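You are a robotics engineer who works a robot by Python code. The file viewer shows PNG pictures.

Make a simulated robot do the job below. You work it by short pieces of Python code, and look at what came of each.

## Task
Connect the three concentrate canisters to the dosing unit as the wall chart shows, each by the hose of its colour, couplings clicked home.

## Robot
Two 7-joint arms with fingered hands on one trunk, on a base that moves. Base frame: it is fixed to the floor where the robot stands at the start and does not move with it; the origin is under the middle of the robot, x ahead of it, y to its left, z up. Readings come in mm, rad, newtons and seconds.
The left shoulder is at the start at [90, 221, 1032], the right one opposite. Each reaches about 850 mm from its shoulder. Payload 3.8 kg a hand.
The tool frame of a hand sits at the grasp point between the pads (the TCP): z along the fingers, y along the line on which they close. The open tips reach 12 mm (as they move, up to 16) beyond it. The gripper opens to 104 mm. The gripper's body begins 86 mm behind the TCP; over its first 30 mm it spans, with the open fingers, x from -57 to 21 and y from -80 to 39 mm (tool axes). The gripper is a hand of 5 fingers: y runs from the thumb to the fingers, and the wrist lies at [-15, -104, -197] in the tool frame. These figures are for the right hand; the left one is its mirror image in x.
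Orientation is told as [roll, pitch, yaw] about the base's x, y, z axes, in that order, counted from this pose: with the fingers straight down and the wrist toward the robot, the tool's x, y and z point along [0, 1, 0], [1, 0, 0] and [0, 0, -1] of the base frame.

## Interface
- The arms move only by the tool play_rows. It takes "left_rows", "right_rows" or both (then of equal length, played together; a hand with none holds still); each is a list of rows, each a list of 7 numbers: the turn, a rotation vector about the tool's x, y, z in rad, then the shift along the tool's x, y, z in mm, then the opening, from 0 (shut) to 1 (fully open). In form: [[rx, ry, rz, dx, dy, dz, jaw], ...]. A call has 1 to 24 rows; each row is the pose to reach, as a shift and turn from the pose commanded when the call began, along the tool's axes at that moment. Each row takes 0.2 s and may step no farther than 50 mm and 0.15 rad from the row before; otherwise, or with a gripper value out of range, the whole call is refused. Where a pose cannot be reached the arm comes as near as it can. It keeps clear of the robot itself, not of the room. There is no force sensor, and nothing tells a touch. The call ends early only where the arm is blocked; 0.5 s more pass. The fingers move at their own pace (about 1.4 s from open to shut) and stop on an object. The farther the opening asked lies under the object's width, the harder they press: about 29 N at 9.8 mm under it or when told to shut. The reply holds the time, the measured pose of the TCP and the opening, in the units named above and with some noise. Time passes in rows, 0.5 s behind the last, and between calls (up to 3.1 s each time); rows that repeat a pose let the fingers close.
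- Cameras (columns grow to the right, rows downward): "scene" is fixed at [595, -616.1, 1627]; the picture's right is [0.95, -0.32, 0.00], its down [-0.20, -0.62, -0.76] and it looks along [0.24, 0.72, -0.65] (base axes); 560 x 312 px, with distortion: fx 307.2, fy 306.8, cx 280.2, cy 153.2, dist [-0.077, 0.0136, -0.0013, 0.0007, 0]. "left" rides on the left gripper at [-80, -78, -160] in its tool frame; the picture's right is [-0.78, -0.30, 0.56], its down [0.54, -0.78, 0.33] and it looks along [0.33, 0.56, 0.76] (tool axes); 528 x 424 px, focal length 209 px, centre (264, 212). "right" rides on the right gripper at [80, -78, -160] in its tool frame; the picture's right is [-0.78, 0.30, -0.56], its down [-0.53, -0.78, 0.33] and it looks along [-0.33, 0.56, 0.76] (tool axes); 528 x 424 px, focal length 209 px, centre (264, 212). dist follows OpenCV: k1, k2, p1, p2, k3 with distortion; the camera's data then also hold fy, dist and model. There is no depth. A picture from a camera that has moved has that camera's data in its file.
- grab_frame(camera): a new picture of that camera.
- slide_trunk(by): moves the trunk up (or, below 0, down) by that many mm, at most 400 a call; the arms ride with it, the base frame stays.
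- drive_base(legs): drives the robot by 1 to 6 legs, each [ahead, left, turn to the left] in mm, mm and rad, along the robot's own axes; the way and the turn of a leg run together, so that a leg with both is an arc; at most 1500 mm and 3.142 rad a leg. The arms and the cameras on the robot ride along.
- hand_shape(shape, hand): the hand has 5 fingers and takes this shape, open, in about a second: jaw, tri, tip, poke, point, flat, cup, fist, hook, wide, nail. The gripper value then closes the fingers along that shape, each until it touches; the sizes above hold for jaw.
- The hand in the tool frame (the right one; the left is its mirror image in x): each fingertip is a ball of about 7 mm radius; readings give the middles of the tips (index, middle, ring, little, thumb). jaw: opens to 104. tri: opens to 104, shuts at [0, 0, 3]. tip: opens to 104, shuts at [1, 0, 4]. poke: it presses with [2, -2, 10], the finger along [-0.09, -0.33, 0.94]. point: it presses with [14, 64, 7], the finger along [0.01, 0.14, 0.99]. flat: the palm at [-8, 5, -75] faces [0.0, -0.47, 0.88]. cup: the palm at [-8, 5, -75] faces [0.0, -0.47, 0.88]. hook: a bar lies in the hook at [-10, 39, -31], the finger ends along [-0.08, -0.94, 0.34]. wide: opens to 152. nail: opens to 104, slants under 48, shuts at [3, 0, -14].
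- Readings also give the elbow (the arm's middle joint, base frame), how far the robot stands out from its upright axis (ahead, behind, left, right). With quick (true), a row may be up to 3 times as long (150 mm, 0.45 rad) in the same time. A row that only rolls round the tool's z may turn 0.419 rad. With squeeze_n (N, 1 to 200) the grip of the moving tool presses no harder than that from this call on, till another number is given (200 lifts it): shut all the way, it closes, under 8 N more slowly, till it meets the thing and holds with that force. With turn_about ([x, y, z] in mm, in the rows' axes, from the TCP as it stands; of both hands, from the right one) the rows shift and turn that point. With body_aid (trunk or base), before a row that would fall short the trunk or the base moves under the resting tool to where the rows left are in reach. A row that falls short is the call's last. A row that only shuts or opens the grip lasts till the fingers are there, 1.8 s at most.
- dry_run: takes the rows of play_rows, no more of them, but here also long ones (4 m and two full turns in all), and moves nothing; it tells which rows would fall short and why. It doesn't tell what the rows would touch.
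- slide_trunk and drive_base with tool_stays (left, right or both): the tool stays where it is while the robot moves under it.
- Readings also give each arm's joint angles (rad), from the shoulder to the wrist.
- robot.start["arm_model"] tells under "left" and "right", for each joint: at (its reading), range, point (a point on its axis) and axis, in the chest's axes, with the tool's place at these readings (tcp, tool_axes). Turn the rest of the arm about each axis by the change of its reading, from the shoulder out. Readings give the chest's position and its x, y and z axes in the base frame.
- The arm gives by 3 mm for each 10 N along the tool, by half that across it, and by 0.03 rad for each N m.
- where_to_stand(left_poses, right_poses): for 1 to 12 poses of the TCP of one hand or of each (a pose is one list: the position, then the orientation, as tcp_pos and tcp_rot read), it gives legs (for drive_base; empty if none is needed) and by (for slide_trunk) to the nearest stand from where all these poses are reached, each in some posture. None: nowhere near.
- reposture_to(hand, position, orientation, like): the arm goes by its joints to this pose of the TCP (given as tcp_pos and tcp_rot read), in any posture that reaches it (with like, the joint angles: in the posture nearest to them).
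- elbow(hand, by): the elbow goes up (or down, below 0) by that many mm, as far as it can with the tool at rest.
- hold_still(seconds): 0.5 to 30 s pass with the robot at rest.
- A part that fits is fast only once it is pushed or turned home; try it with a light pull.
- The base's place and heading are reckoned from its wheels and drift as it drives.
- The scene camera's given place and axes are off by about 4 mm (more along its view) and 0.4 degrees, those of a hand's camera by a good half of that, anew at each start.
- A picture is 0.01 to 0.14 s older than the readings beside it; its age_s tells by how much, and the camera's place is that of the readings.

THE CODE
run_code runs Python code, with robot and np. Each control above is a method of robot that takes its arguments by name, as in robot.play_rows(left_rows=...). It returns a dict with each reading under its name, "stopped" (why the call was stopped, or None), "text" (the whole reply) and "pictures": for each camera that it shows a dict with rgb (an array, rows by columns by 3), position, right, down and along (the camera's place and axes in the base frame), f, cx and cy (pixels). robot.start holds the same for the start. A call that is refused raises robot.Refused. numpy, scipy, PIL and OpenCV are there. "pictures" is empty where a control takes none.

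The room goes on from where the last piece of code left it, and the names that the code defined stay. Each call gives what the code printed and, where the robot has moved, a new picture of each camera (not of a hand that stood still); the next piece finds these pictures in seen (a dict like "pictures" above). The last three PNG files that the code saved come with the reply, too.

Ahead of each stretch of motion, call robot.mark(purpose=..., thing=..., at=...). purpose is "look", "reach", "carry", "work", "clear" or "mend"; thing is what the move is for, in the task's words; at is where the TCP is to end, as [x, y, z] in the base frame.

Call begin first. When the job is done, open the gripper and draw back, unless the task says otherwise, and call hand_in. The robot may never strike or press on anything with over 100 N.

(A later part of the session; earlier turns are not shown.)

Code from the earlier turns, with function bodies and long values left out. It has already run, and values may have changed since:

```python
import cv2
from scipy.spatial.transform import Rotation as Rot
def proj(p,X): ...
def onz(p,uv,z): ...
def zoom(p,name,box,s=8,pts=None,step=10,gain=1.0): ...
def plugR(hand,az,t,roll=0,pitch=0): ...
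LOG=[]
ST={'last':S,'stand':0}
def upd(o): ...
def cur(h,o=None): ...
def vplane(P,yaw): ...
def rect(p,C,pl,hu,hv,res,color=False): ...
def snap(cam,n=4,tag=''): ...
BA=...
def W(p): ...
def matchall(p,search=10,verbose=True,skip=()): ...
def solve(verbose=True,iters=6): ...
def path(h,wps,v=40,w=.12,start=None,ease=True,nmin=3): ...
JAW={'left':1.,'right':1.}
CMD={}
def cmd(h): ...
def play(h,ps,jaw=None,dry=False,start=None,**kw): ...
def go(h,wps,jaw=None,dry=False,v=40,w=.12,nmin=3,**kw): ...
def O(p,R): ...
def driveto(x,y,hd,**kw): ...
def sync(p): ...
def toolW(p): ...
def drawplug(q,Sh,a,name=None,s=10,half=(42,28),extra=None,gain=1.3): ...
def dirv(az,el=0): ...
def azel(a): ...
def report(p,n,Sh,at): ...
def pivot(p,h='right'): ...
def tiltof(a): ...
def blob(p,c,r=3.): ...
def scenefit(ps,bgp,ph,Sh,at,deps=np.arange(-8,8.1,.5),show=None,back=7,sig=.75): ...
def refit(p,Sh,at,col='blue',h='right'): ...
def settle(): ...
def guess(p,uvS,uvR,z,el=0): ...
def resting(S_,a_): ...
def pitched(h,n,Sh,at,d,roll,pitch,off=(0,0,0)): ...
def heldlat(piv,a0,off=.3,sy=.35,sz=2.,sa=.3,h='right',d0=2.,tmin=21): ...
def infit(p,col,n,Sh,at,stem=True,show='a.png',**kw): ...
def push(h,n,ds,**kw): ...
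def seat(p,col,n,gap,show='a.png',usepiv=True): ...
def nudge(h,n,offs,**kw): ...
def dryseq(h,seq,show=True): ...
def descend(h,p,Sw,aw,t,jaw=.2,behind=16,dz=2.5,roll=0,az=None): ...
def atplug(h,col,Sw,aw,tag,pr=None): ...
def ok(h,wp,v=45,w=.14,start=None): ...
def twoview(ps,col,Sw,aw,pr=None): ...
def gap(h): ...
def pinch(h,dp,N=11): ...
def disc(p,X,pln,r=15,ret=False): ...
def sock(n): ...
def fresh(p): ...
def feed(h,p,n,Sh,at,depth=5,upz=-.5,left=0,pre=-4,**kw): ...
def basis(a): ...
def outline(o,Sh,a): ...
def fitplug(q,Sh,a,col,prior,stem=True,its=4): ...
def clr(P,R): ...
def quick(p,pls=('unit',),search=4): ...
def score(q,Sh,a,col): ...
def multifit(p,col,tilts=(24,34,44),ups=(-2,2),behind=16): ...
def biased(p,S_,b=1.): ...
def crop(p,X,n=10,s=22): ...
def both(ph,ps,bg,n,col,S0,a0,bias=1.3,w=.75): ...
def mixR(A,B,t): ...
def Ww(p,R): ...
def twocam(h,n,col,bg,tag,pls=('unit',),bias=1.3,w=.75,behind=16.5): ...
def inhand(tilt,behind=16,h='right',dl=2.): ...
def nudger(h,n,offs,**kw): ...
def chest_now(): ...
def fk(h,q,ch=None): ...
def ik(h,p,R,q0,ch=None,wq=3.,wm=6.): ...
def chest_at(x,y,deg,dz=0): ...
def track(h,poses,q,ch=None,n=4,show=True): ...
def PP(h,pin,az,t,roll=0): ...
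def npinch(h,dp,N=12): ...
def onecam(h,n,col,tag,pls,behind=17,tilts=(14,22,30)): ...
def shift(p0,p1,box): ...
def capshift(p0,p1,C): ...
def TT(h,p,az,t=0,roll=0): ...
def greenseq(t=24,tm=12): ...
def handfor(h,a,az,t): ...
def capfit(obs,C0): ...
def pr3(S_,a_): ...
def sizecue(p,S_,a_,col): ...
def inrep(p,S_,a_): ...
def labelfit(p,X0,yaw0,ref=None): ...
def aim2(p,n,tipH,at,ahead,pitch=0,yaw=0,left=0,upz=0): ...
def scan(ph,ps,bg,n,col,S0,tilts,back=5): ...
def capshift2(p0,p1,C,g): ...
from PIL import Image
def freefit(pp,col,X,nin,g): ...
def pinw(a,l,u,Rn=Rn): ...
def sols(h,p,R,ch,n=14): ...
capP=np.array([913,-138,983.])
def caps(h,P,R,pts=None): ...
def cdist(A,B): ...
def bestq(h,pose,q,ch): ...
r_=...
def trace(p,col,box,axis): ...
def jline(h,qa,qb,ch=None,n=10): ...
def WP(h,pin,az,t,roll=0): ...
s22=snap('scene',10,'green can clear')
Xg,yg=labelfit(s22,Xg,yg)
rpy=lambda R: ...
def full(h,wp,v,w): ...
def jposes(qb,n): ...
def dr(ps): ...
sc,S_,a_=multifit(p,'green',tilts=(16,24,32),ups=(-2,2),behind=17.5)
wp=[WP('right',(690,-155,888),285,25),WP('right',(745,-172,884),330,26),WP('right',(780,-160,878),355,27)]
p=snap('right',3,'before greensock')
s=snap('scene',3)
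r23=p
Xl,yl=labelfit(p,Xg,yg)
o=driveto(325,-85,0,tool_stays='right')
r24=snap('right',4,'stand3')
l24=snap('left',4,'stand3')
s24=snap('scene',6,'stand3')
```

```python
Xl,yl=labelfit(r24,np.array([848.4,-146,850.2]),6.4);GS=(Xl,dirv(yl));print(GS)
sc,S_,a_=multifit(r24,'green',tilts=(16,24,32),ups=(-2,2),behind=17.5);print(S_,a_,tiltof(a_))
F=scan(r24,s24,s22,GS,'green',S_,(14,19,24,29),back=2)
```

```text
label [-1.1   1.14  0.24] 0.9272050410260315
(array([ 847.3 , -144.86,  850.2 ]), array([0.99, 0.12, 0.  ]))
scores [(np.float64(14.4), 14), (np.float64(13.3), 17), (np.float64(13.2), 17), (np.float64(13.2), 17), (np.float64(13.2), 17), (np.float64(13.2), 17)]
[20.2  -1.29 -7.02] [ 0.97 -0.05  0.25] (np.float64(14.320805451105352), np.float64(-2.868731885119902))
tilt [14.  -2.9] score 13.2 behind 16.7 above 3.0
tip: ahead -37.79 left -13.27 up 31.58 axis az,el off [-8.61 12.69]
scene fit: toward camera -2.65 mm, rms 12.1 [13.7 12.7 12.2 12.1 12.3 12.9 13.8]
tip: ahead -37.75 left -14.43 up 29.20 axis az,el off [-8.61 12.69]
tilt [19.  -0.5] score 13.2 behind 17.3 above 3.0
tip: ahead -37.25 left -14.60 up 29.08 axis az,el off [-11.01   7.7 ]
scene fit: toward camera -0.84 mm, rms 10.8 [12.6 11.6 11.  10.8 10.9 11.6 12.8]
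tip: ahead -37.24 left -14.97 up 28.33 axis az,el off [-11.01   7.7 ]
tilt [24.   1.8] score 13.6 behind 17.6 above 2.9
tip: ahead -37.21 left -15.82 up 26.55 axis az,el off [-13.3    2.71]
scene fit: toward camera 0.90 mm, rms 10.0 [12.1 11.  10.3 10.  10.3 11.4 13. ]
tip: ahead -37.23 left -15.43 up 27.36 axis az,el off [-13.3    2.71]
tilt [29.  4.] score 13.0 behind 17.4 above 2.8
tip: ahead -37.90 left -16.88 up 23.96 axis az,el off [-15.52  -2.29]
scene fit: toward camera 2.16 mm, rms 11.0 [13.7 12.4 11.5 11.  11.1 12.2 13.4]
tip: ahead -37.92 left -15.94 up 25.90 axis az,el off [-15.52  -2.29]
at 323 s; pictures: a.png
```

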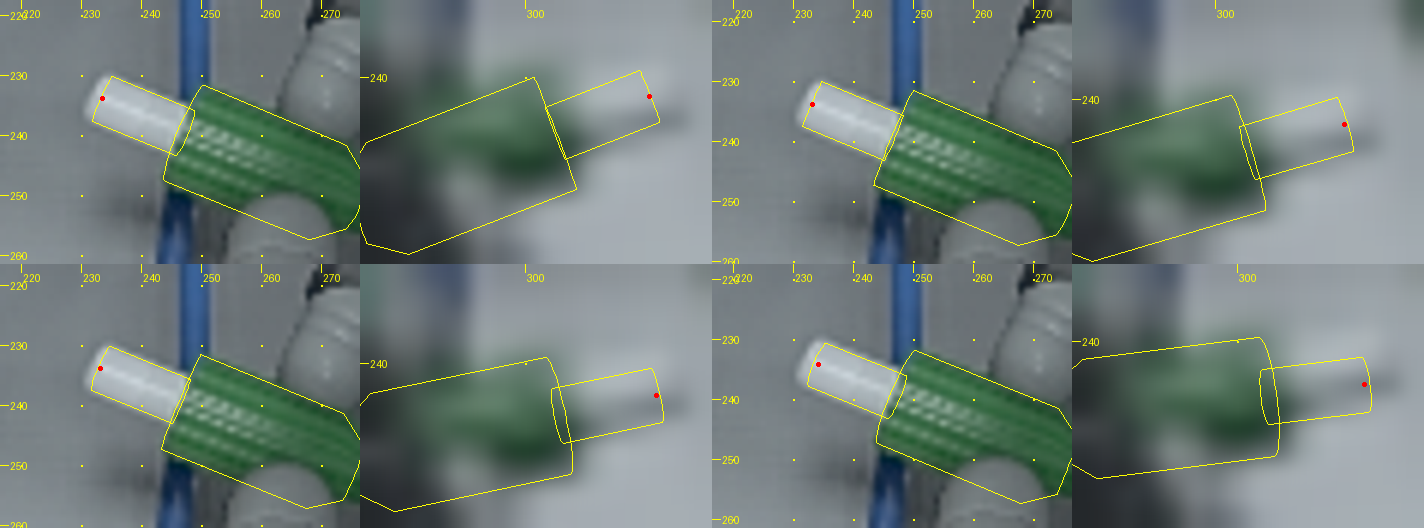

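```python
capC=np.array([913.3,-138,987.5])+capshift2(s22,s24,np.array([913.3,-138,987.5]),np.zeros(3));print(capC)
print('cap by scene',[ (k,globals()[k]) for k in('Cg',) ])
ch=chest_now();ql=np.array(ST['last']['left_joint angles']);qr=np.array(ST['last']['right_joint angles'])
for ro in(0,-7):
    Rp=WP('right',(838,-146.5,852),5,25,ro);q,e,mg=ik('right',*Rp,qr,ch);A=caps('right',*Rp,fk('right',q,ch)[2]);print('right',ro,q.round(2),e,mg.min())
    for az,t_ in((-70,0),(-90,0),(-90,-12),(-70,-12),(-110,-12),(-170,0),(-190,0),(-180,-12),(-180,12)):
        Lp=O(*TT('left',capP,az,t_));o=track('left',[O(*TT('left',(880,0,1150),(az-90)/2,t_)),Lp],ql,ch,n=4,show=False);q,e,mm,pts=o[-1]
        print('  ',az,t_,'err %.1f margin %.2f'%(e,mm),cdist(A,caps('left',*Lp,pts)),q.round(2),pts[3].round())
for i in(14,16,17,159): print(i,LOG[i]['tag'],LOG[i]['cam'],LOG[i]['read']['right_fingertips'],LOG[i]['read']['right_gripper_width'],toolW(LOG[i])[0])
```

```text
[ 913.82 -137.66  987.5 ]
cap by scene [('Cg', array([ 912.81, -138.37,  984.77]))]
right 0 [ 1.22  0.06 -1.97  1.11 -2.38  1.53 -0.15] 0.0007046067220285637 0.4591080067216602
   -70 0 err 154.7 margin 0.00 (19, 2, 0) [-1.15  2.57  0.89  1.86  0.94 -0.72  1.96] [ 586.  273. 1381.]
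   -90 0 err 139.1 margin 0.00 (22, 2, 0) [-1.15  2.57  0.86  1.84  0.87 -0.57  1.73] [ 586.  273. 1380.]
   -90 -12 err 156.7 margin 0.00 (29, 2, 0) [-1.15  2.57  0.89  1.86  0.87 -0.68  1.61] [ 586.  273. 1381.]
   -70 -12 err 175.0 margin 0.00 (27, 2, 0) [-1.15  2.57  0.92  1.87  0.98 -0.81  1.82] [ 586.  272. 1381.]
   -110 -12 err 140.3 margin 0.00 (26, 2, 4) [-1.15  2.57  0.86  1.85  0.8  -0.52  1.38] [ 586.  273. 1380.]
   -170 0 err 135.2 margin 0.00 (27, 2, 4) [-1.15  2.57  0.81  1.69  2.53 -0.23 -1.01] [ 586.  274. 1379.]
   -190 0 err 149.7 margin 0.00 (41, 2, 4) [-1.15  2.57  0.82  1.66  2.75 -0.37 -1.5 ] [ 586.  274. 1379.]
   -180 -12 err 128.0 margin 0.00 (24, 2, 4) [-1.15  2.57  0.81  1.72  2.55 -0.19 -1.29] [ 586.  274. 1379.]
   -180 12 err 158.4 margin 0.00 (41, 2, 4) [-1.15  2.57  0.82  1.64  2.77 -0.4  -1.24] [ 586.  274. 1379.]
right -7 [ 1.19 -0.03 -2.01  1.   -2.39  1.6  -0.19] 0.0016430641564986388 0.3692511597384107
   -70 0 err 154.7 margin 0.00 (35, 2, 0) [-1.15  2.57  0.89  1.86  0.94 -0.72  1.96] [ 586.  273. 1381.]
   -90 0 err 139.1 margin 0.00 (38, 2, 0) [-1.15  2.57  0.86  1.84  0.87 -0.57  1.73] [ 586.  273. 1380.]
   -90 -12 err 156.7 margin 0.00 (45, 2, 0) [-1.15  2.57  0.89  1.86  0.87 -0.68  1.61] [ 586.  273. 1381.]
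   -70 -12 err 175.0 margin 0.00 (44, 2, 0) [-1.15  2.57  0.92  1.87  0.98 -0.81  1.82] [ 586.  272. 1381.]
   -110 -12 err 140.3 margin 0.00 (45, 2, 4) [-1.15  2.57  0.86  1.85  0.8  -0.52  1.38] [ 586.  273. 1380.]
   -170 0 err 135.2 margin 0.00 (40, 2, 4) [-1.15  2.57  0.81  1.69  2.53 -0.23 -1.01] [ 586.  274. 1379.]
   -190 0 err 149.7 margin 0.00 (52, 2, 4) [-1.15  2.57  0.82  1.66  2.75 -0.37 -1.5 ] [ 586.  274. 1379.]
   -180 -12 err 128.0 margin 0.00 (37, 2, 4) [-1.15  2.57  0.81  1.72  2.55 -0.19 -1.29] [ 586.  274. 1379.]
   -180 12 err 158.4 margin 0.00 (51, 2, 4) [-1.15  2.57  0.82  1.64  2.77 -0.4  -1.24] [ 586.  274. 1379.]
14 cap right [[6.0, 20.9, 3.7], [-11.2, 21.9, 4.1], [-27.9, 15.9, 0.1], [-42.7, 17.4, -12.0], [-0.4, -25.7, 2.4]] 30.8 [ 922.03 -130.01  983.98]
16 cap right [[6.0, 23.9, 4.1], [-11.1, 29.9, 4.6], [-27.5, 24.8, 0.0], [-43.3, 28.6, -12.5], [0.4, -30.2, 2.9]] 41.4 [ 921.89 -132.31  982.04]
17 caplift right [[4.2, 8.0, 1.3], [-10.9, 16.1, 1.8], [-27.8, 16.4, 0.5], [-42.9, 18.2, -11.7], [0.4, 0.4, -5.7]] 22.2 [ 918.12 -132.35  998.07]
159 cap again right [[6.4, 37.2, 3.8], [-11.3, 38.4, 4.1], [-26.8, 37.5, -0.5], [-44.0, 39.9, -12.1], [-1.0, -39.4, 3.0]] 58.9 [ 822.94 -295.2  1005.04]
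at 323 s; pictures: none, as the robot has not moved
```

```python
Rl=plugR('left',-90,-8);capT=np.array([capC[0]-.5,capC[1]-.3,980.])-Rl@[2.5,0,0];print(capT)
wl=[O(np.array([850,110,1215.]),plugR('left',-90,-3)),O(np.array([908,-95,1110.]),plugR('left',-90,-7)),O(capT+[0,-3,55],Rl)]
print(ok('left',wl+[O(capT+[0,0,-12],Rl)],v=45))
o=full('left',wl+[O(capT+[0,0,-12],Rl)],45,.14);print(o['text'])
```

```text
[ 913.32 -140.43  979.65]
16 left hand would fall short: row 9, 10, 11, 12, 13, 14, 15, 16 (row 9: joint 1, 2 at its end (1 is at the shoulder); short by 28.0 mm and 0.017 rad; another posture of the arm reaches the last pose; wi
False
left hand would fall short: row 9, 10, 11, 12, 13, 14, 15, 16 (row 9: joint 1, 2 at its end (1 is at the shoulder); short by 28.0 mm and 0.017 rad; another posture of the arm reaches the last pose; with body_aid the robot looks for a place from which the rows are in reach)
left fingertips at the last pose, as now bent (base frame): [[974.0, -142.0, 966.0], [912.0, -139.0, 1016.0], [909.0, -124.0, 1027.0], [908.0, -114.0, 1034.0], [856.0, -141.0, 966.0]]
at 323 s; pictures: scene
```

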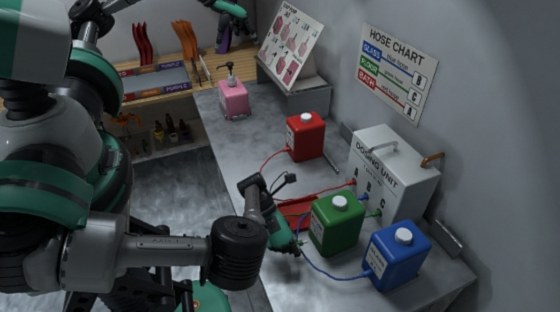

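```python
Lend=O(capT+[0,0,-10],Rl);Lh=O(capT+[0,0,95],Rl)
S=sols('left',*Lend,ch,12);print([x.round(2) for x in S])
A=caps('right',*cur('right'),fk('right',qr,ch)[2])
for q in S:
    q,e,mg=bestq('left',Lend,q,ch);qh,e2,m2=ik('left',*Lh,q,ch);print(q.round(2),mg.min().round(2),qh.round(2),m2.min().round(2))
    if abs(qh-ql).max()<2:
        for t in np.linspace(0,1,7):
            P,R,pts=fk('left',ql+(qh-ql)*t,ch);print('   ',P.round(),azel(R[:,2]).round(),'elbow',pts[3].round(),cdist(A,caps('left',P,R,pts)))
```

```text
[array([ 1.03, -0.05, -1.06,  1.04,  0.23, -1.36,  0.89]), array([ 1.62, -0.05, -2.08,  1.04, -2.  ,  1.02, -1.81]), array([ 1.47,  0.01, -1.81,  1.04,  0.9 , -1.15,  1.24])]
[ 1.03 -0.05 -1.06  1.04  0.23 -1.36  0.89] 0.35 [ 1.16 -0.05 -0.98  1.14  0.31 -1.56  0.82] 0.35
    [ 751.  286. 1288.] [ -7. -90.] elbow [ 356.  417. 1378.] (322, 6, 6)
    [ 786.  340. 1222.] [-84. -80.] elbow [ 377.  426. 1290.] (322, 6, 6)
    [ 828.  327. 1134.] [-96. -73.] elbow [ 423.  403. 1214.] (322, 6, 6)
    [ 873.  247. 1059.] [-110.  -69.] elbow [ 484.  352. 1163.] (265, 5, 4)
    [ 908.  125. 1022.] [-127.  -71.] elbow [ 545.  278. 1144.] (178, 2, 4)
    [ 924.  -11. 1028.] [-154.  -79.] elbow [ 591.  188. 1156.] (79, 2, 4)
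    [ 917. -140. 1075.] [ 90. -82.] elbow [ 611.   94. 1191.] (73, 2, 4)
[ 1.62 -0.05 -2.08  1.04 -2.    1.02 -1.81] 0.35 [ 1.76  0.03 -1.91  1.14 -1.95  1.19 -1.92] 0.43
[ 1.47  0.01 -1.81  1.04  0.9  -1.15  1.24] 0.41 [ 1.6   0.07 -1.67  1.14  0.98 -1.32  1.15] 0.47
    [ 751.  286. 1288.] [ -7. -90.] elbow [ 356.  417. 1378.] (322, 6, 6)
    [ 783.  314. 1215.] [-93. -73.] elbow [ 377.  426. 1294.] (322, 6, 6)
    [ 828.  263. 1133.] [-101.  -61.] elbow [ 431.  405. 1228.] (285, 5, 4)
    [ 868.  153. 1076.] [-112.  -55.] elbow [ 503.  357. 1197.] (195, 5, 4)
    [ 889.   26. 1049.] [-126.  -59.] elbow [ 572.  289. 1204.] (92, 2, 4)
    [ 897.  -76. 1047.] [-146.  -72.] elbow [ 619.  207. 1243.] (38, 2, 4)
    [ 917. -140. 1075.] [ 90. -82.] elbow [ 633.  122. 1299.] (73, 2, 4)
at 323 s; pictures: none, as the robot has not moved
```

```python
Lh=O(capT+[0,-2,120],Rl)
qh,e,mg=ik('left',*Lh,np.array([1.3,0.,-1.2,1.15,.5,-1.5,.9]),ch);print(qh.round(2),e,mg.min())
for t in np.linspace(0,1,9):
    P,R,pts=fk('left',ql+(qh-ql)*t,ch);print('   ',P.round(),azel(R[:,2]).round(),'elbow',pts[3].round(),cdist(A,caps('left',P,R,pts)))
o=upd(robot.hand_shape(shape='wide',hand='left'));JAW['left']=1.
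o=upd(robot.reposture_to(hand='left',position=[float(x) for x in Lh[0]],orientation=[float(x) for x in rpy(Lh[1])],like=[float(x) for x in qh]));CMD.pop('left',None)
print(o['text'][:1300])
l25=snap('left',3,'above green cap');r25=snap('right',3,'above green cap');s25=snap('scene',3)
```

```text
[ 1.32  0.01 -1.16  1.14  0.53 -1.55  0.92] 3.056788725128114e-05 0.40847790810314066
    [ 751.  286. 1288.] [ -7. -90.] elbow [ 356.  417. 1378.] (322, 6, 6)
    [ 774.  327. 1243.] [-85. -81.] elbow [ 369.  427. 1313.] (322, 6, 6)
    [ 804.  330. 1182.] [-92. -73.] elbow [ 398.  419. 1254.] (322, 6, 6)
    [ 838.  293. 1122.] [-101.  -68.] elbow [ 441.  395. 1207.] (308, 5, 4)
    [ 873.  223. 1076.] [-110.  -65.] elbow [ 491.  356. 1177.] (249, 5, 4)
    [ 900.  132. 1051.] [-121.  -66.] elbow [ 541.  304. 1166.] (185, 2, 4)
    [ 916.   34. 1048.] [-135.  -71.] elbow [ 584.  243. 1174.] (108, 2, 4)
    [ 921.  -59. 1065.] [-162.  -80.] elbow [ 613.  176. 1198.] (65, 2, 4)
    [ 917. -142. 1100.] [ 90. -82.] elbow [ 625.  108. 1231.] (87, 2, 4)
time_s: 327.5
left_tcp_pos: [916.8, -142.6, 1099.9]
left_tcp_rot: [0.144, 0.001, 0.003]
left_gripper_width: 151.5
left_shape: wide
left_fingertips: [[-6.7, 81.8, -13.7], [10.5, 83.6, -14.3], [28.0, 84.6, -17.2], [45.9, 77.5, -35.4], [0.2, -82.3, -14.6]]
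left_joint angles: [1.302, -0.005, -1.121, 1.14, 0.494, -1.569, 0.895]
left_elbow: [626.7, 102.0, 1225.3]
right_tcp_pos: [788.1, -162.6, 864.2]
right_tcp_rot: [0.467, 0.001, -1.658]
right_gripper_width: 10.3
right_shape: nail
right_fingertips: [[4.0, 11.6, -13.8], [-8.7, -2.3, -57.9], [-25.2, -4.1, -65.8], [-36.9, -5.0, -69.9], [2.9, -12.8, -14.6]]
right_joint angles: [1.234, 0.159, -1.925, 1.396, -2.335, 1.765, 0.101]
right_elbow: [605.3, -326.0, 1183.2]
trunk travel left (down, up): [-370.0, 87.0]
robot x, y, heading: [322.3, -87.5, -0.005]
stands out: [692.0, 335.0, 351.0, 334.0]
chest position: [299.2, -85.3, 1297.7]
chest axes: [[0.9997, -0.0078, -0.0223], [0.0078, 1.0, 0.0003], [0.0223, -0.0005, 0.9998]]
at 328 s; pictures: scene, left
```

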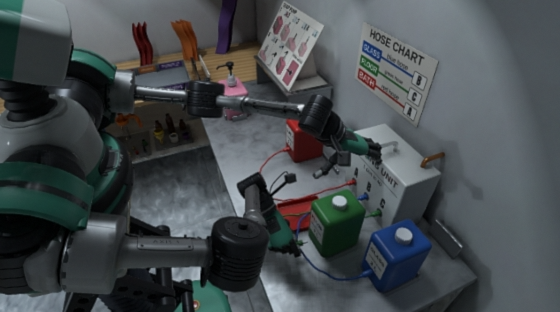

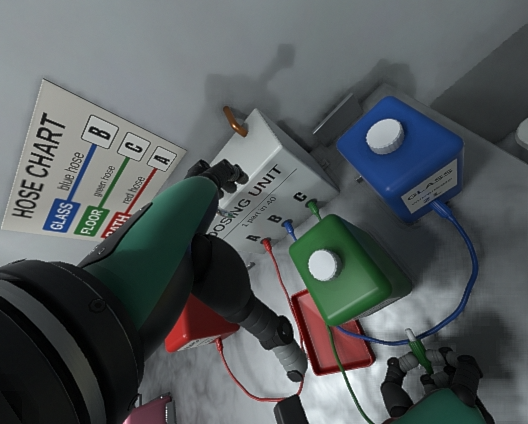

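```python
matchall(l25,6,True,skip=('red',));solve(False,iters=3)
zoom(l25,'a.png',(290,230,360,300),s=13,pts=proj(W(l25),capC+22*np.array([[np.cos(a),np.sin(a),0] for a in np.linspace(0,6.28,24)])))
print(toolW(l25)[0])
```

```text
225 left above green cap {'unit': 9, 'wall': 3, 'table': 9}
[ 913.94 -142.18 1098.86]
at 328 s; pictures: a.png
```

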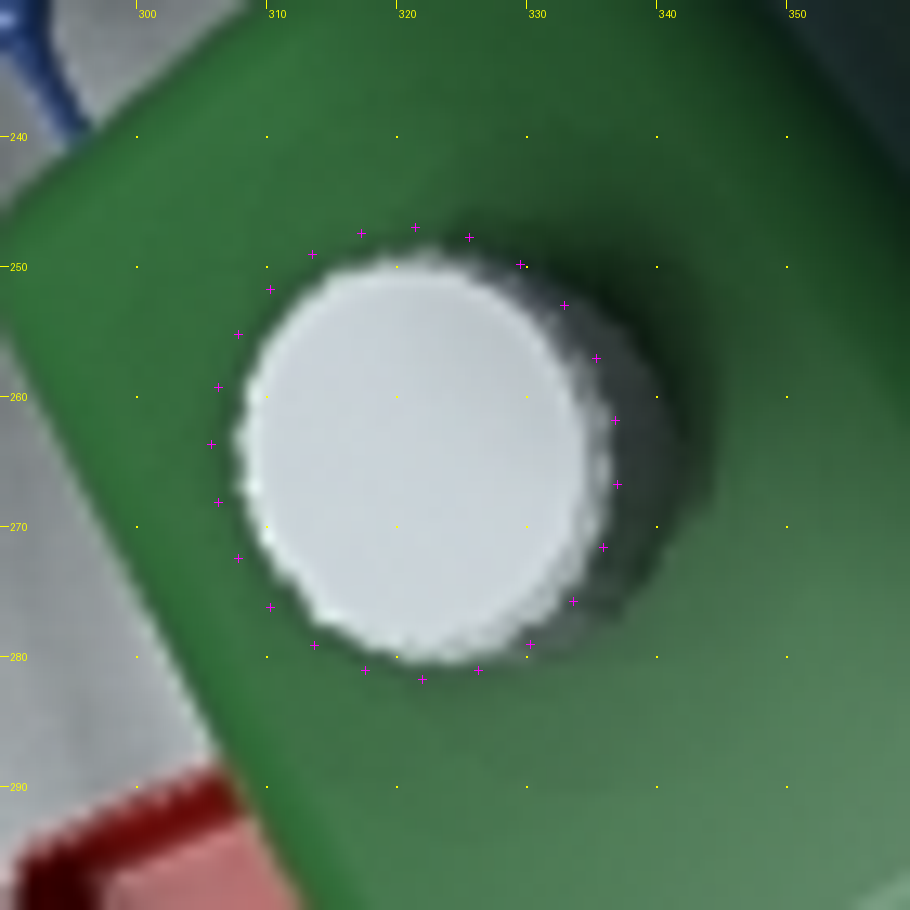

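```python
sync(l25);st=cmd('left');Lg=O(capT+[0,0,0.5],Rl)
ps=path('left',[O(capT+[0,-1,70],Rl),O(capT+[0,0,25],Rl),Lg],v=16,start=st);print(len(ps))
print(ok('left',[Lg,O(capT+[0,0,-14],Rl)],v=16))
o=play('left',ps,jaw=[.38]*len(ps))
print(o['left_fingertips'])
l26=snap('left',2,'at green cap');s26=snap('scene',2);r26=snap('right',2,'at green cap')
zoom(l26,'a.png',(200,170,360,310),s=7,gain=1.3)
P,R=toolW(l26);print([ (P+R@np.array(t)).round(1) for t in o['left_fingertips']])
```

```text
10
10 every row is in reach
True
left at [ 915.1 -140.9  983.4] err [-0.52  0.13  3.25] rot err mrad [-0.65 -6.   -4.8 ] w 47.3 elbow [603.6, 105.3, 1177.5]
[[-5.9, 29.4, 3.7], [11.0, 32.2, 3.4], [27.4, 37.0, -0.5], [43.2, 39.4, -12.1], [0.0, -28.3, 3.8]]
[array([ 942.4, -146.4,  977.8]), array([ 945.3, -129.7,  980.4]), array([ 950.1, -114. ,  986.5]), array([ 952.5, -100. , 1000.2]), array([ 884.7, -140.2,  978. ])]
at 330 s; pictures: scene, left, a.png
```

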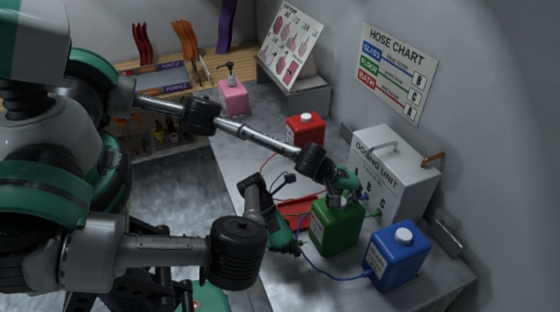

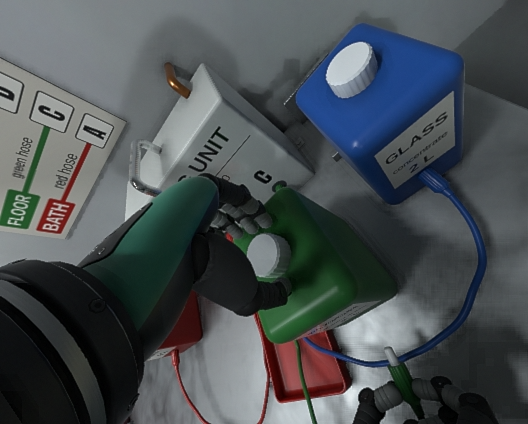

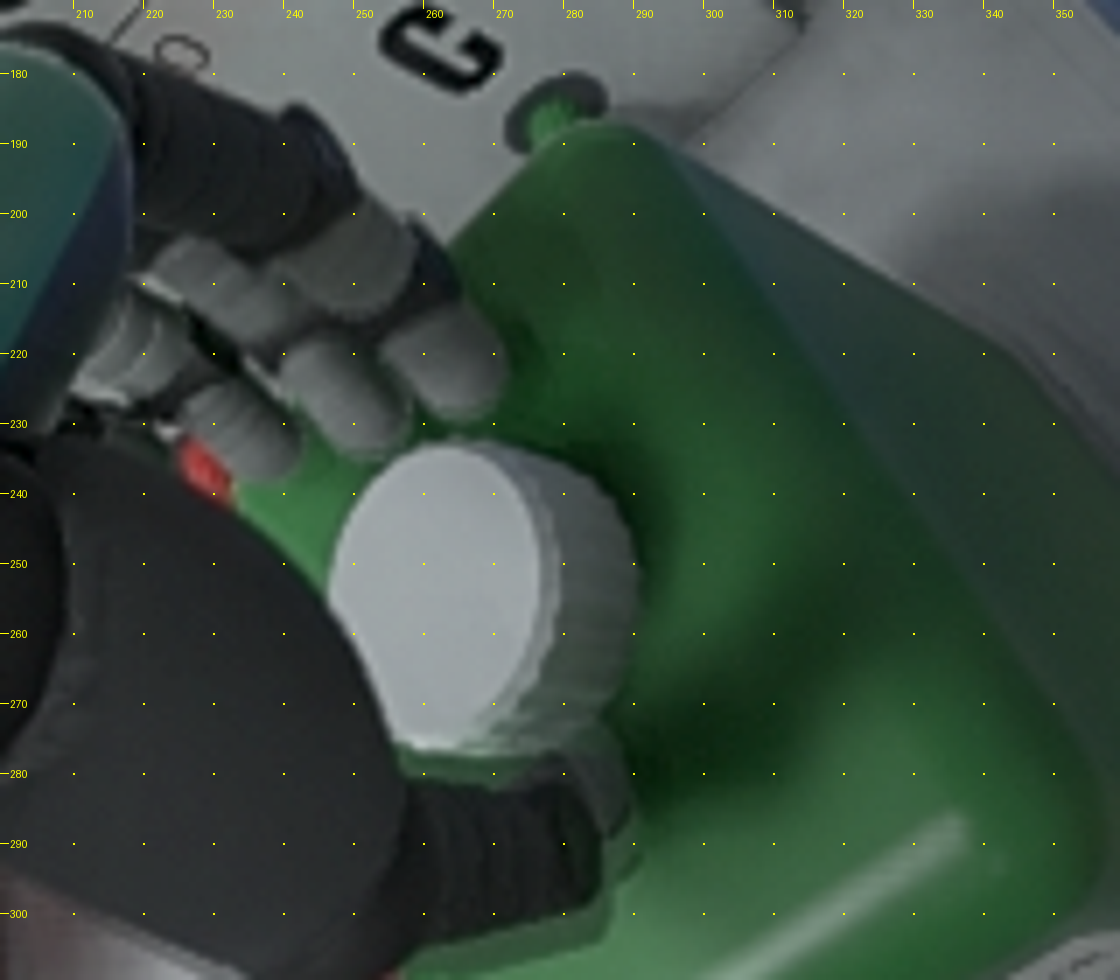

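```python
robot.mark(purpose='work',thing='green canister: hold it steady by its cap',at=list(cur('left')[0]))
st=cmd('left')
o=play('left',[st,st,st,(st[0]+[0,0,-2],st[1]),(st[0]+[0,0,-4.5],st[1]),(st[0]+[0,0,-6],st[1])],jaw=[0]*6,squeeze_n=200)
print(o['left_fingertips'],o['right_tcp_pos'],o['right_fingertips'],o['chest position'])
l27=snap('left',4,'steady');s27=snap('scene',6,'steady');r27=snap('right',4,'steady')
matchall(l27,6,True,skip=('red',));solve(False,iters=3)
Xl,yl=labelfit(r27,*[GS[0],6.6]);print(Xl,yl);Xs,ys=labelfit(s27,Xg,yg);print(Xs,ys)
zoom(l27,'a.png',(290,270,470,424),s=6,gain=1.4,pts=np.array([proj(W(l27),Xl)]))
```

```text
left at [ 918.  -142.3  982.4] err [ 2.38 -1.27  8.25] rot err mrad [ -8.74 -21.96  -5.9 ] w 37.7 elbow [604.3, 104.6, 1176.2]
[[-4.4, 26.1, 5.1], [11.3, 24.3, 3.4], [26.6, 10.1, -0.1], [42.6, 11.5, -11.2], [0.8, -30.4, 2.4]] [786.3, -161.6, 864.5] [[4.0, 11.6, -13.8], [-8.7, -2.3, -57.9], [-25.2, -4.1, -65.8], [-36.9, -5.0, -69.9], [2.9, -12.8, -14.6]] [296.8, -86.6, 1300.0]
231 left steady {'unit': 2, 'wall': 4, 'table': 5}
label [-0.67 -0.26 -0.15] 0.9522015502254764
[ 846.63 -145.12  850.2 ] 6.448271263779852
label [-0.25  0.25 -0.33] 0.920971509057579
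[ 848.47 -145.13  850.2 ] 6.3153327334046985
at 332 s; pictures: scene, left, a.png
```

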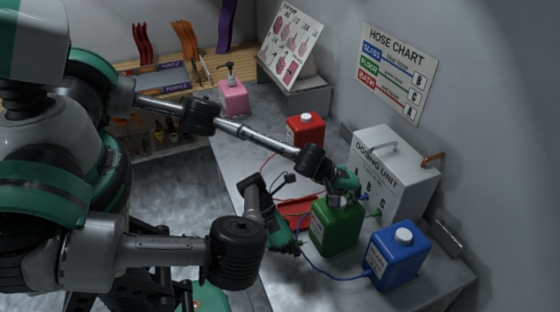

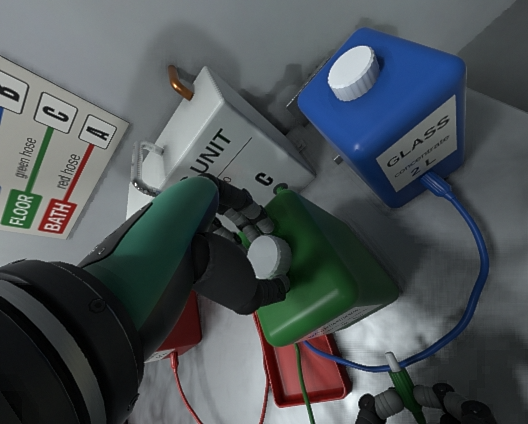

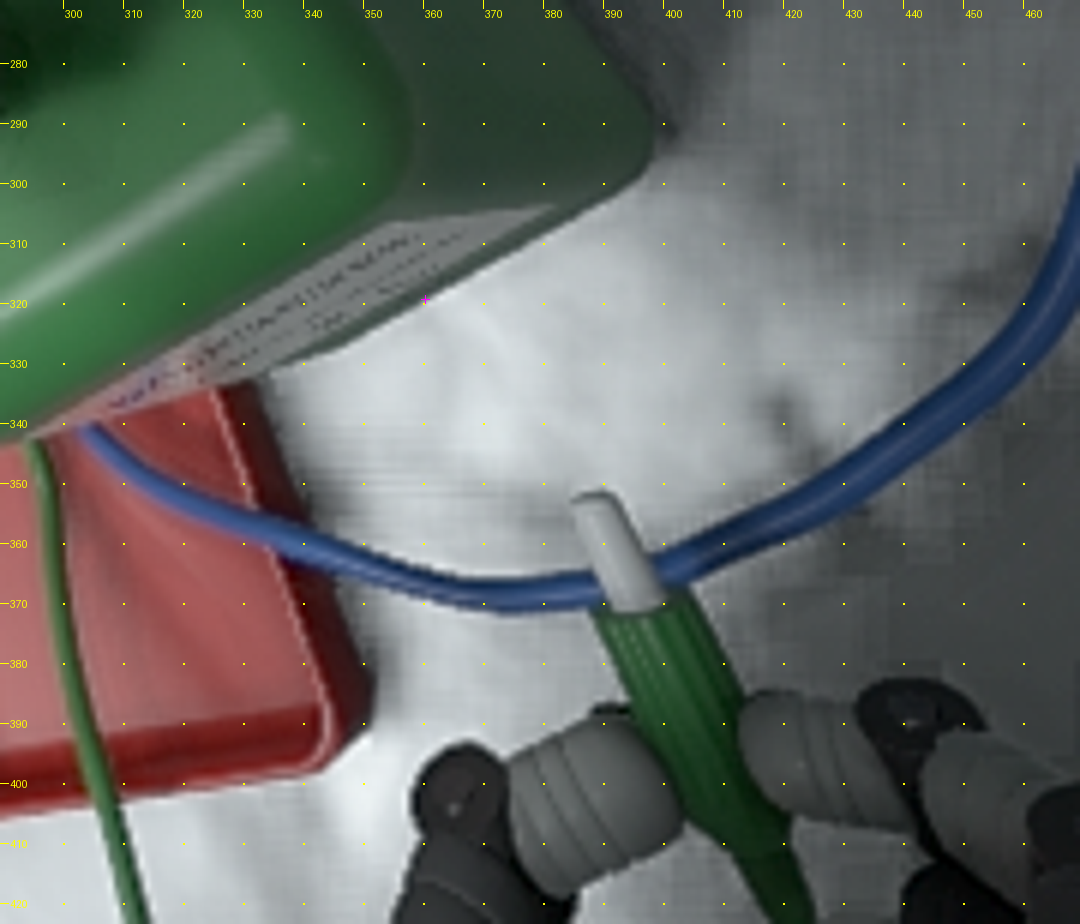

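```python
def stereo(pr_,pl_,S0,a0,Xr,yaw,show='a.png',Xleft=None,stem=True):
    """plug seen by both hand cameras, each tied to the label it sees; returns shoulder, axis in the right picture's world"""
    qr_=W(pr_);ql_=dict(W(pl_))
    if Xleft is None: Xleft,y2=labelfit(pl_,Xr+[1,0,0],yaw)
    ql_['position']=np.array(ql_['position'])+(Xr-Xleft)
    S,a=np.array(S0,float),np.array(a0,float)
    for it in range(3):
        pls=[];Es=[]
        for q in(qr_,ql_):
            c=np.array(q['position']);ray=(S-c)/np.linalg.norm(S-c);v=ray-a*(ray@a);v/=np.linalg.norm(v)
            S1,a1,E=fitplug(q,S,a,'green',lambda A,b:[(A-S)@v/.5,b@v/.02],stem=stem,its=4 if it==0 else 3)
            n=np.cross(S1-c,a1);n/=np.linalg.norm(n);pls.append((n,c,S1));Es.append(E)
        a=np.cross(pls[0][0],pls[1][0]);a*=np.sign(a@a0)/np.linalg.norm(a)
        S=np.linalg.solve(np.array([pls[0][0],pls[1][0],a]),[pls[0][0]@pls[0][1],pls[1][0]@pls[1][1],a@pls[0][2]])
    nin=dirv(yaw);l_=np.cross([0,0,1.],nin);d=S+13*a-Xr;P,R=toolW(pr_);pv=P+R@pivot(pr_,'right')-S;pp=pv-a*(pv@a)
    print('tip ahead %.2f left %.2f up %.2f'%(d@nin,d@l_,d[2]),'axis off',azel(a)-azel(nin),'gap %.2f'%((Xr-S)@nin),'along diff %.1f'%((pls[1][2]-S)@a),'| pinch behind %.1f left %.1f above %.1f'%(-pv@a,pp@l_,pp[2]),'in hand',np.round(tiltof(R.T@a),1))
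    if show: Image.fromarray(np.hstack([drawplug(q,S,a,None,s=8,half=(40,40),extra=np.vstack([E,proj(q,Xr)]),gain=1.4) for q,E in zip((qr_,ql_),Es)])).save(show)
    return R.T@(S-P),R.T@a,Xleft
P,R=toolW(r27);S0,a0=F[24][2],F[24][1]
H,A_,XL=stereo(r27,l27,P+R@S0,R@a0,Xl,6.4);print(H,A_,XL)
I1,_=rect(W(l27),XL+[0,0,30],vplane(XL,6.4),44,42,.25,color=True);I2,_=rect(W(r27),Xl+[0,0,30],vplane(Xl,6.4),44,42,.25,color=True)
Image.fromarray(np.hstack([I1,I2]).clip(0,255).astype(np.uint8)).save('b.png')
```

```text
label [ 0.82  0.21 -0.81] 0.8495897863584454
tip ahead -36.48 left -15.64 up 29.04 axis off [-11.93   7.68] gap 49.09 along diff -0.6 | pinch behind 18.7 left 0.4 above 3.5 in hand [19.1  0.6]
[20.01 -0.09 -4.75] [0.94 0.01 0.33] [ 848.44 -144.91  850.2 ]
at 332 s; pictures: a.png, b.png
```

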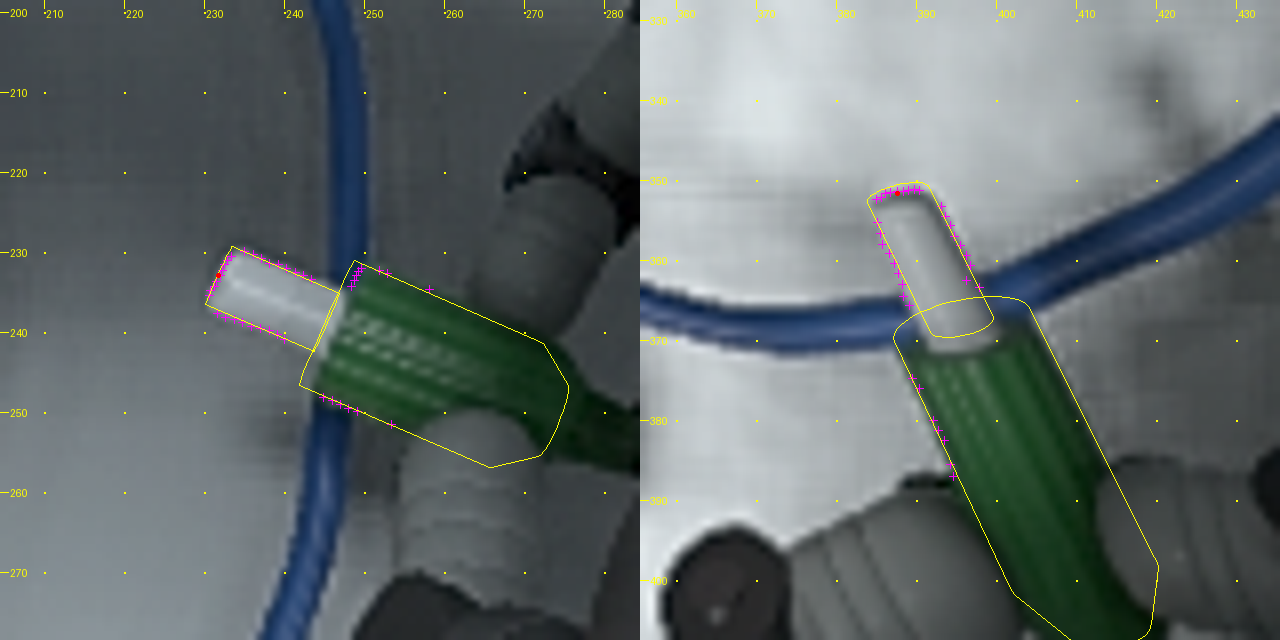

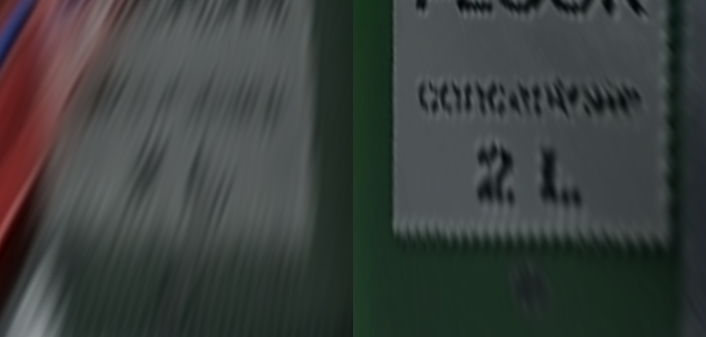

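```python
GS=(Xl,dirv(6.4));tipH=H+13*A_
def rolled(w,deg,X,n): Rr=Rot.from_rotvec(n*np.radians(deg)).as_matrix();return X+Rr@(w[0]-X),Rr@w[1]
ch=chest_now();ql=np.array(ST['last']['left_joint angles']);qr=np.array(ST['last']['right_joint angles'])
B=caps('left',*cur('left'),fk('left',ql,ch)[2])
for ro in(0,-5,-8):
    w=O(*rolled(aim2(r27,GS,tipH,A_,15,pitch=3),ro,*GS));print(ro,cdist(caps('right',*w),B),w[0]+w[1]@[80,-78,-160])
sync(r27)
w0=O(*rolled(aim2(r27,GS,tipH,A_,-17,pitch=4,yaw=-2,upz=10,left=-2),-4,*GS));w1=O(*rolled(aim2(r27,GS,tipH,A_,-7,pitch=2.5,upz=.5),-6,*GS));w2=O(*rolled(aim2(r27,GS,tipH,A_,25,pitch=4,yaw=-4),-6,*GS))
print(ok('right',[w0,w1,w2],v=10,w=.07))
```

```text
0 (34, 2, 0) [ 838.53  -67.81 1015.97]
-5 (46, 2, 0) [ 836.99  -53.74 1008.56]
-8 (53, 2, 0) [ 836.1   -45.63 1003.53]
10 every row is in reach
True
at 332 s; pictures: scene
```

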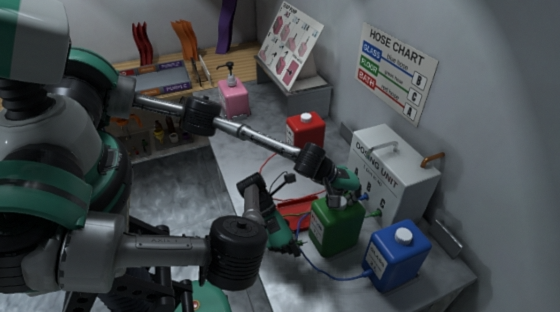

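```python
w0=O(*rolled(aim2(r27,GS,tipH,A_,-16,pitch=4,yaw=-2,upz=10,left=-2),-3,*GS));w1=O(*rolled(aim2(r27,GS,tipH,A_,-6,pitch=2.5,upz=.5),-4,*GS))
robot.mark(purpose='carry',thing='green hose coupling to the green canister',at=list(w1[0]))
o=go('right',[w0,w1],v=12,w=.07);print(o['right_fingertips'],o['right_joint angles'],cur('left')[0]-cmd('left')[0])
def look3(tag,n=3):
    a,b,c=snap('right',n,tag),snap('left',n,tag),snap('scene',4,tag);return a,b,c
r28,l28,s28=look3('pre green')
Xl,yl=labelfit(r28,GS[0],6.4);GS=(Xl,dirv(6.4));P,R=toolW(r28)
H,A_,XL=stereo(r28,l28,P+R@H,R@A_,Xl,6.4);print(H,A_,XL,Xl)
H2=scenefit(s28,s22,r28,H,A_,back=2);report(r28,GS,H2,A_)
zoom(s28,'b.png',(290,220,330,255),s=24,gain=1.4,pts=np.array([proj(W(s28),Xs)]))
```

```text
right at [ 814.7 -150.   838.4] err [ 1.6  -0.05 -0.  ] rot err mrad [ 3.57 -2.56  1.06] w 10.3 elbow [604.4, -304.2, 1179.5]
[[4.0, 11.6, -13.8], [-8.7, -2.3, -57.9], [-25.2, -4.1, -65.8], [-36.9, -5.0, -69.9], [2.9, -12.8, -14.6]] [1.222, 0.07, -1.997, 1.204, -2.36, 1.62, -0.159] [-0.62 -2.07  7.75]
label [ 2.17  0.38 -0.36] 0.896105308141811
label [-1.45 -1.97 -0.82] 0.8581812617159481
tip ahead -7.10 left -0.74 up -0.16 axis off [0.64 1.16] gap 20.10 along diff -0.4 | pinch behind 17.4 left 1.0 above 3.7 in hand [20.6  0. ]
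[18.43  0.21 -4.56] [0.94 0.   0.35] [ 848.34 -146.71  850.2 ] [ 848.79 -144.74  850.2 ]
scene fit: toward camera 1.05 mm, rms 7.3 [15.7 12.4  9.2  7.3  8.6 12.2 16.2]
tip: ahead -7.13 left -0.23 up 0.76 axis az,el off [0.64 1.16]
at 334 s; pictures: scene, right, left, a.png, b.png
```

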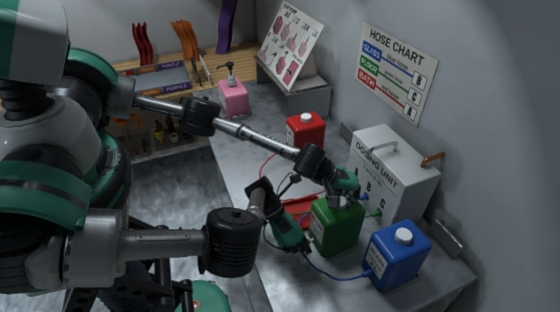

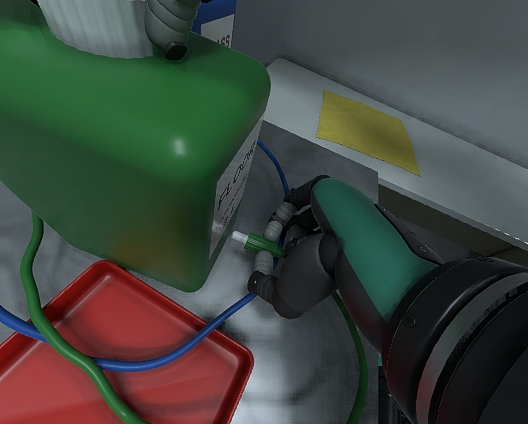

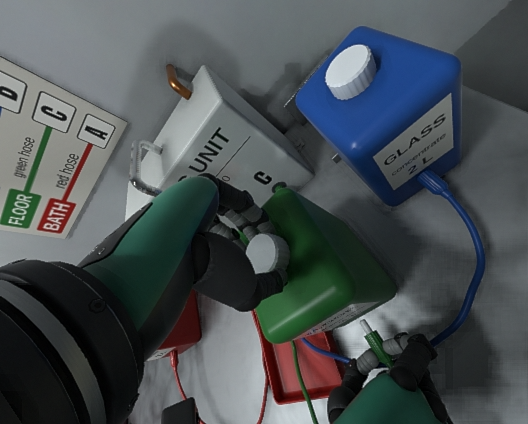

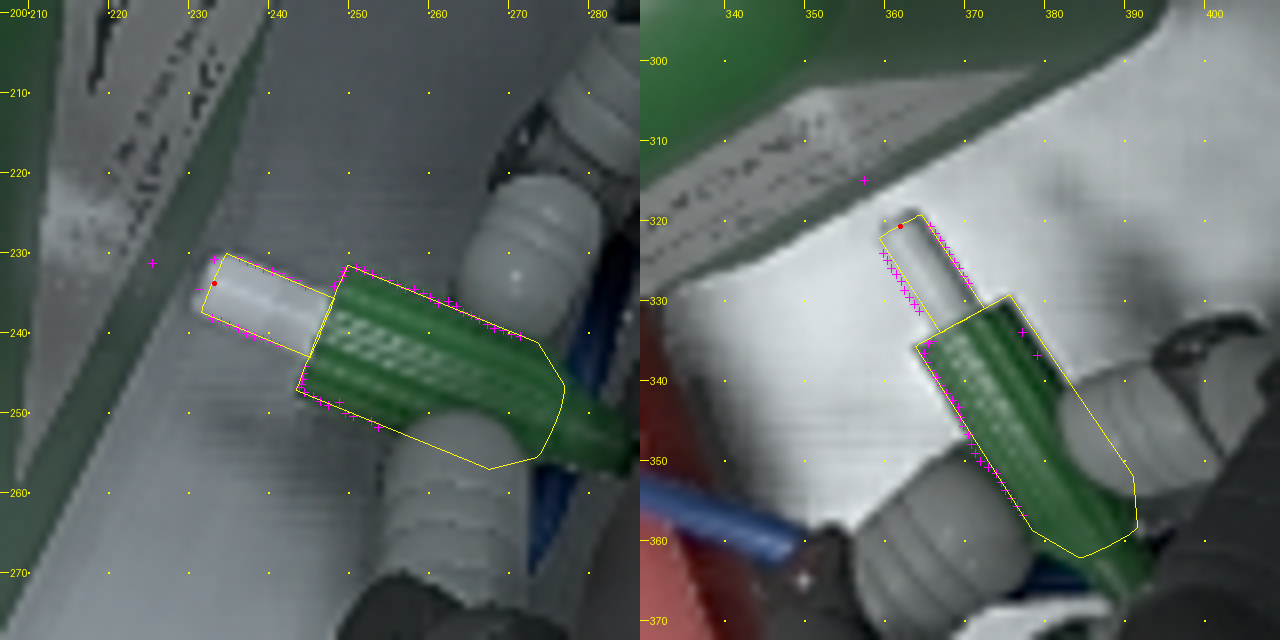

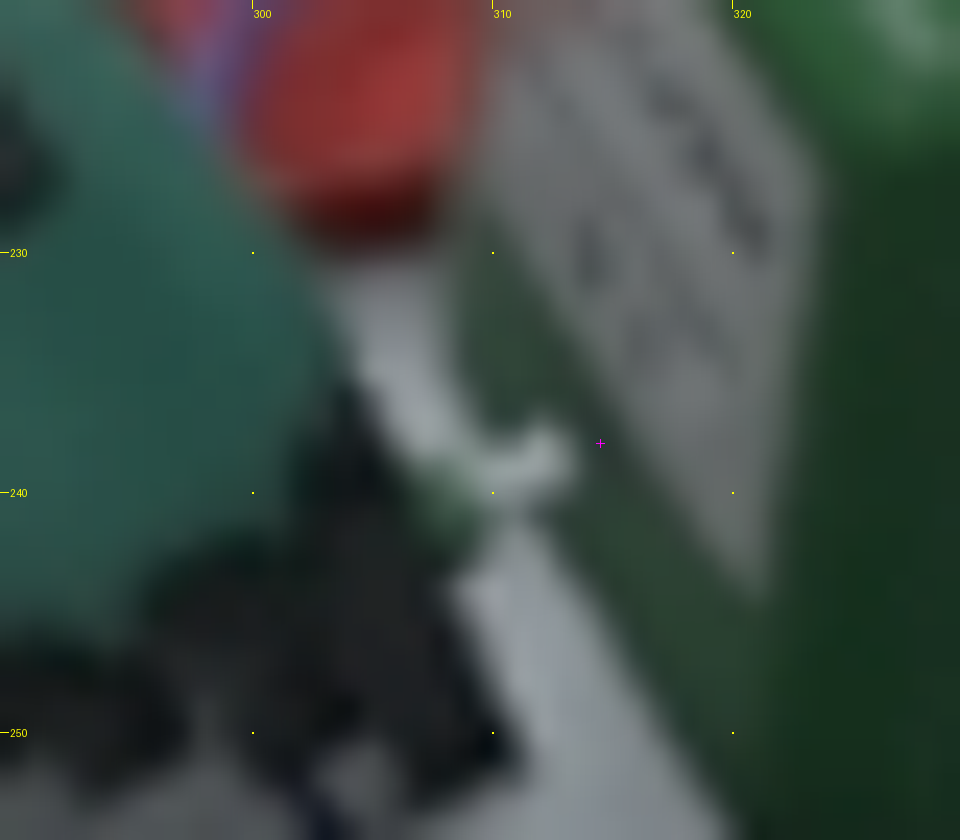

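```python
robot.mark(purpose='work',thing='green hose coupling into the green canister',at=list(cmd('right')[0]+[21,2,0]))
e0=cur('right')[0]-cmd('right')[0];print(e0)
o=nudger('right',GS,[(2,.4,-.1),(4.5,.6,-.2),(7,.6,-.2),(9.5,.6,-.2),(12,.7,-.2)])
r29,l29,s29=look3('in green')
Xl,yl=labelfit(r29,GS[0],6.4);GS=(Xl,dirv(6.4));P,R=toolW(r29)
H,A_,XL=stereo(r29,l29,P+R@H,R@A_,Xl,6.4,stem=False);print(H,A_,XL,Xl,cur('left')[0]-cmd('left')[0],o['chest position'])
```

```text
[ 1.6  -0.05 -0.  ]
right at [ 826.  -148.1  838.4] err [ 1.05 -0.15  0.2 ] rot err mrad [ 5.31 -0.35 -0.08] w 10.8 elbow [606.1, -293.5, 1181.6]
give along 1.0 left -0.3 up 0.2 [4.0, 11.6, -13.8] [2.0, -12.7, -15.3] t 335.5
label [ 0.74 -2.13 -0.44] 0.6016477161636011
label [-2.08  0.16 -0.6 ] 0.6839891569096627
tip ahead 2.68 left 0.55 up -1.15 axis off [-0.27  1.94] gap 10.31 along diff -0.2 | pinch behind 17.2 left 2.4 above 5.6 in hand [19.8  1.1]
[17.21  1.74 -3.27] [0.94 0.02 0.34] [ 848.45 -146.71  850.2 ] [ 849.53 -146.86  850.2 ] [-0.72 -2.27  7.75] [296.7, -87.8, 1299.9]
at 336 s; pictures: scene, right, a.png
```

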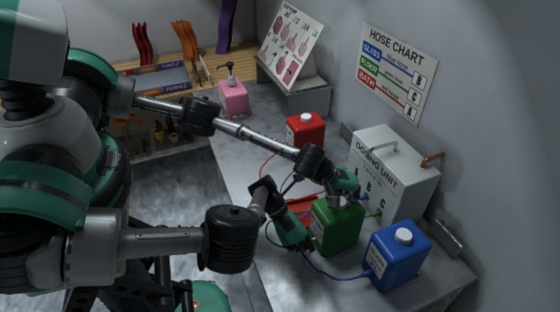

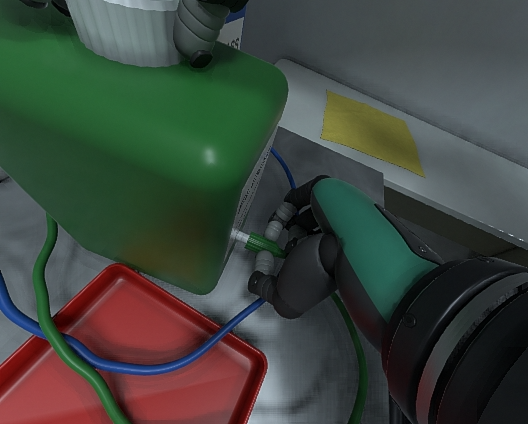

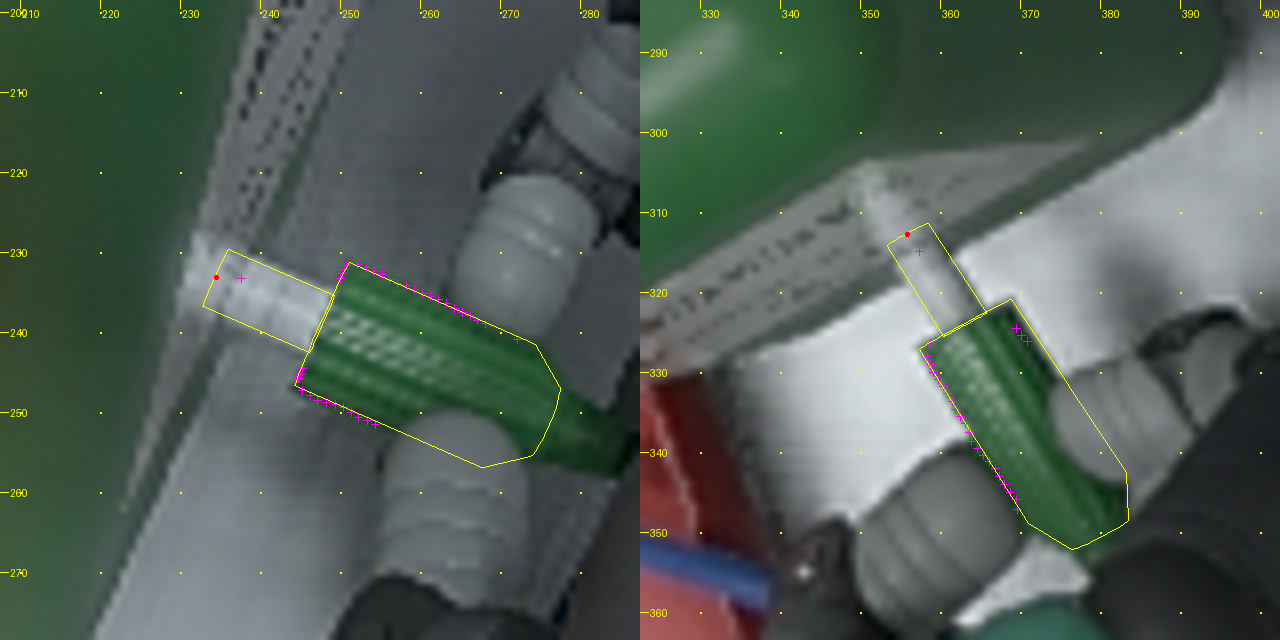

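```python
XG=np.array([848.8,-145.2,850.2]);GS=(XG,dirv(6.4));XL0=XL.copy()
o=nudger('right',GS,[(.5,0,0,0),(2.5,0,0,-1),(4.5,0,0,-2),(6.5,0,0,-3),(8.5,0,0,-4),(10,0,0,-4.5)],squeeze_n=30)
def lookg(tag):
    global r_,l_g,s_g,H,A_
    r_,l_g,s_g=look3(tag);P,R=toolW(r_)
    d=capshift2(s27,s_g,np.array([880.,-175,968]),np.zeros(3));print('canister',d,'left give',cur('left')[0]-cmd('left')[0],ST['last']['chest position'])
    im=[cv2.resize(np.clip(255*(x['rgb'][b[1]:b[3],b[0]:b[2]]/255.)**(1/1.4),0,255).astype(np.uint8),None,fx=9,fy=9,interpolation=cv2.INTER_CUBIC) for x,b in((r_,(220,205,300,275)),(l_g,(325,290,405,360)))]
    Image.fromarray(np.hstack(im)).save('b.png')
    a=freefit(r_,'green',XG+d*[1,1,0],GS[1],max(0.5,(XG-(P+R@H))@GS[1]+1));Image.fromarray(a).save('a.png')
lookg('push green')
```

```text
right at [ 832.8 -145.6  838.2] err [-1.96  1.55 -0.  ] rot err mrad [ 0.27 -0.97  2.46] w 9.4 elbow [601.6, -276.2, 1177.6]
give along -1.8 left 1.8 up -0.0 [3.0, 12.0, -14.3] [0.6, -12.5, -15.2] t 337.1
canister [ 0.12 -0.34  0.  ] left give [-1.02 -2.37  7.75] [295.6, -87.8, 1300.0]
240 push green gap 3.7 left 1.0 [-2.7  1.3] pinch -21.3 2.3 1.9 [3.0, 12.0, -14.3] [0.6, -12.5, -15.2] n 36
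at 337 s; pictures: scene, right, b.png, a.png
```

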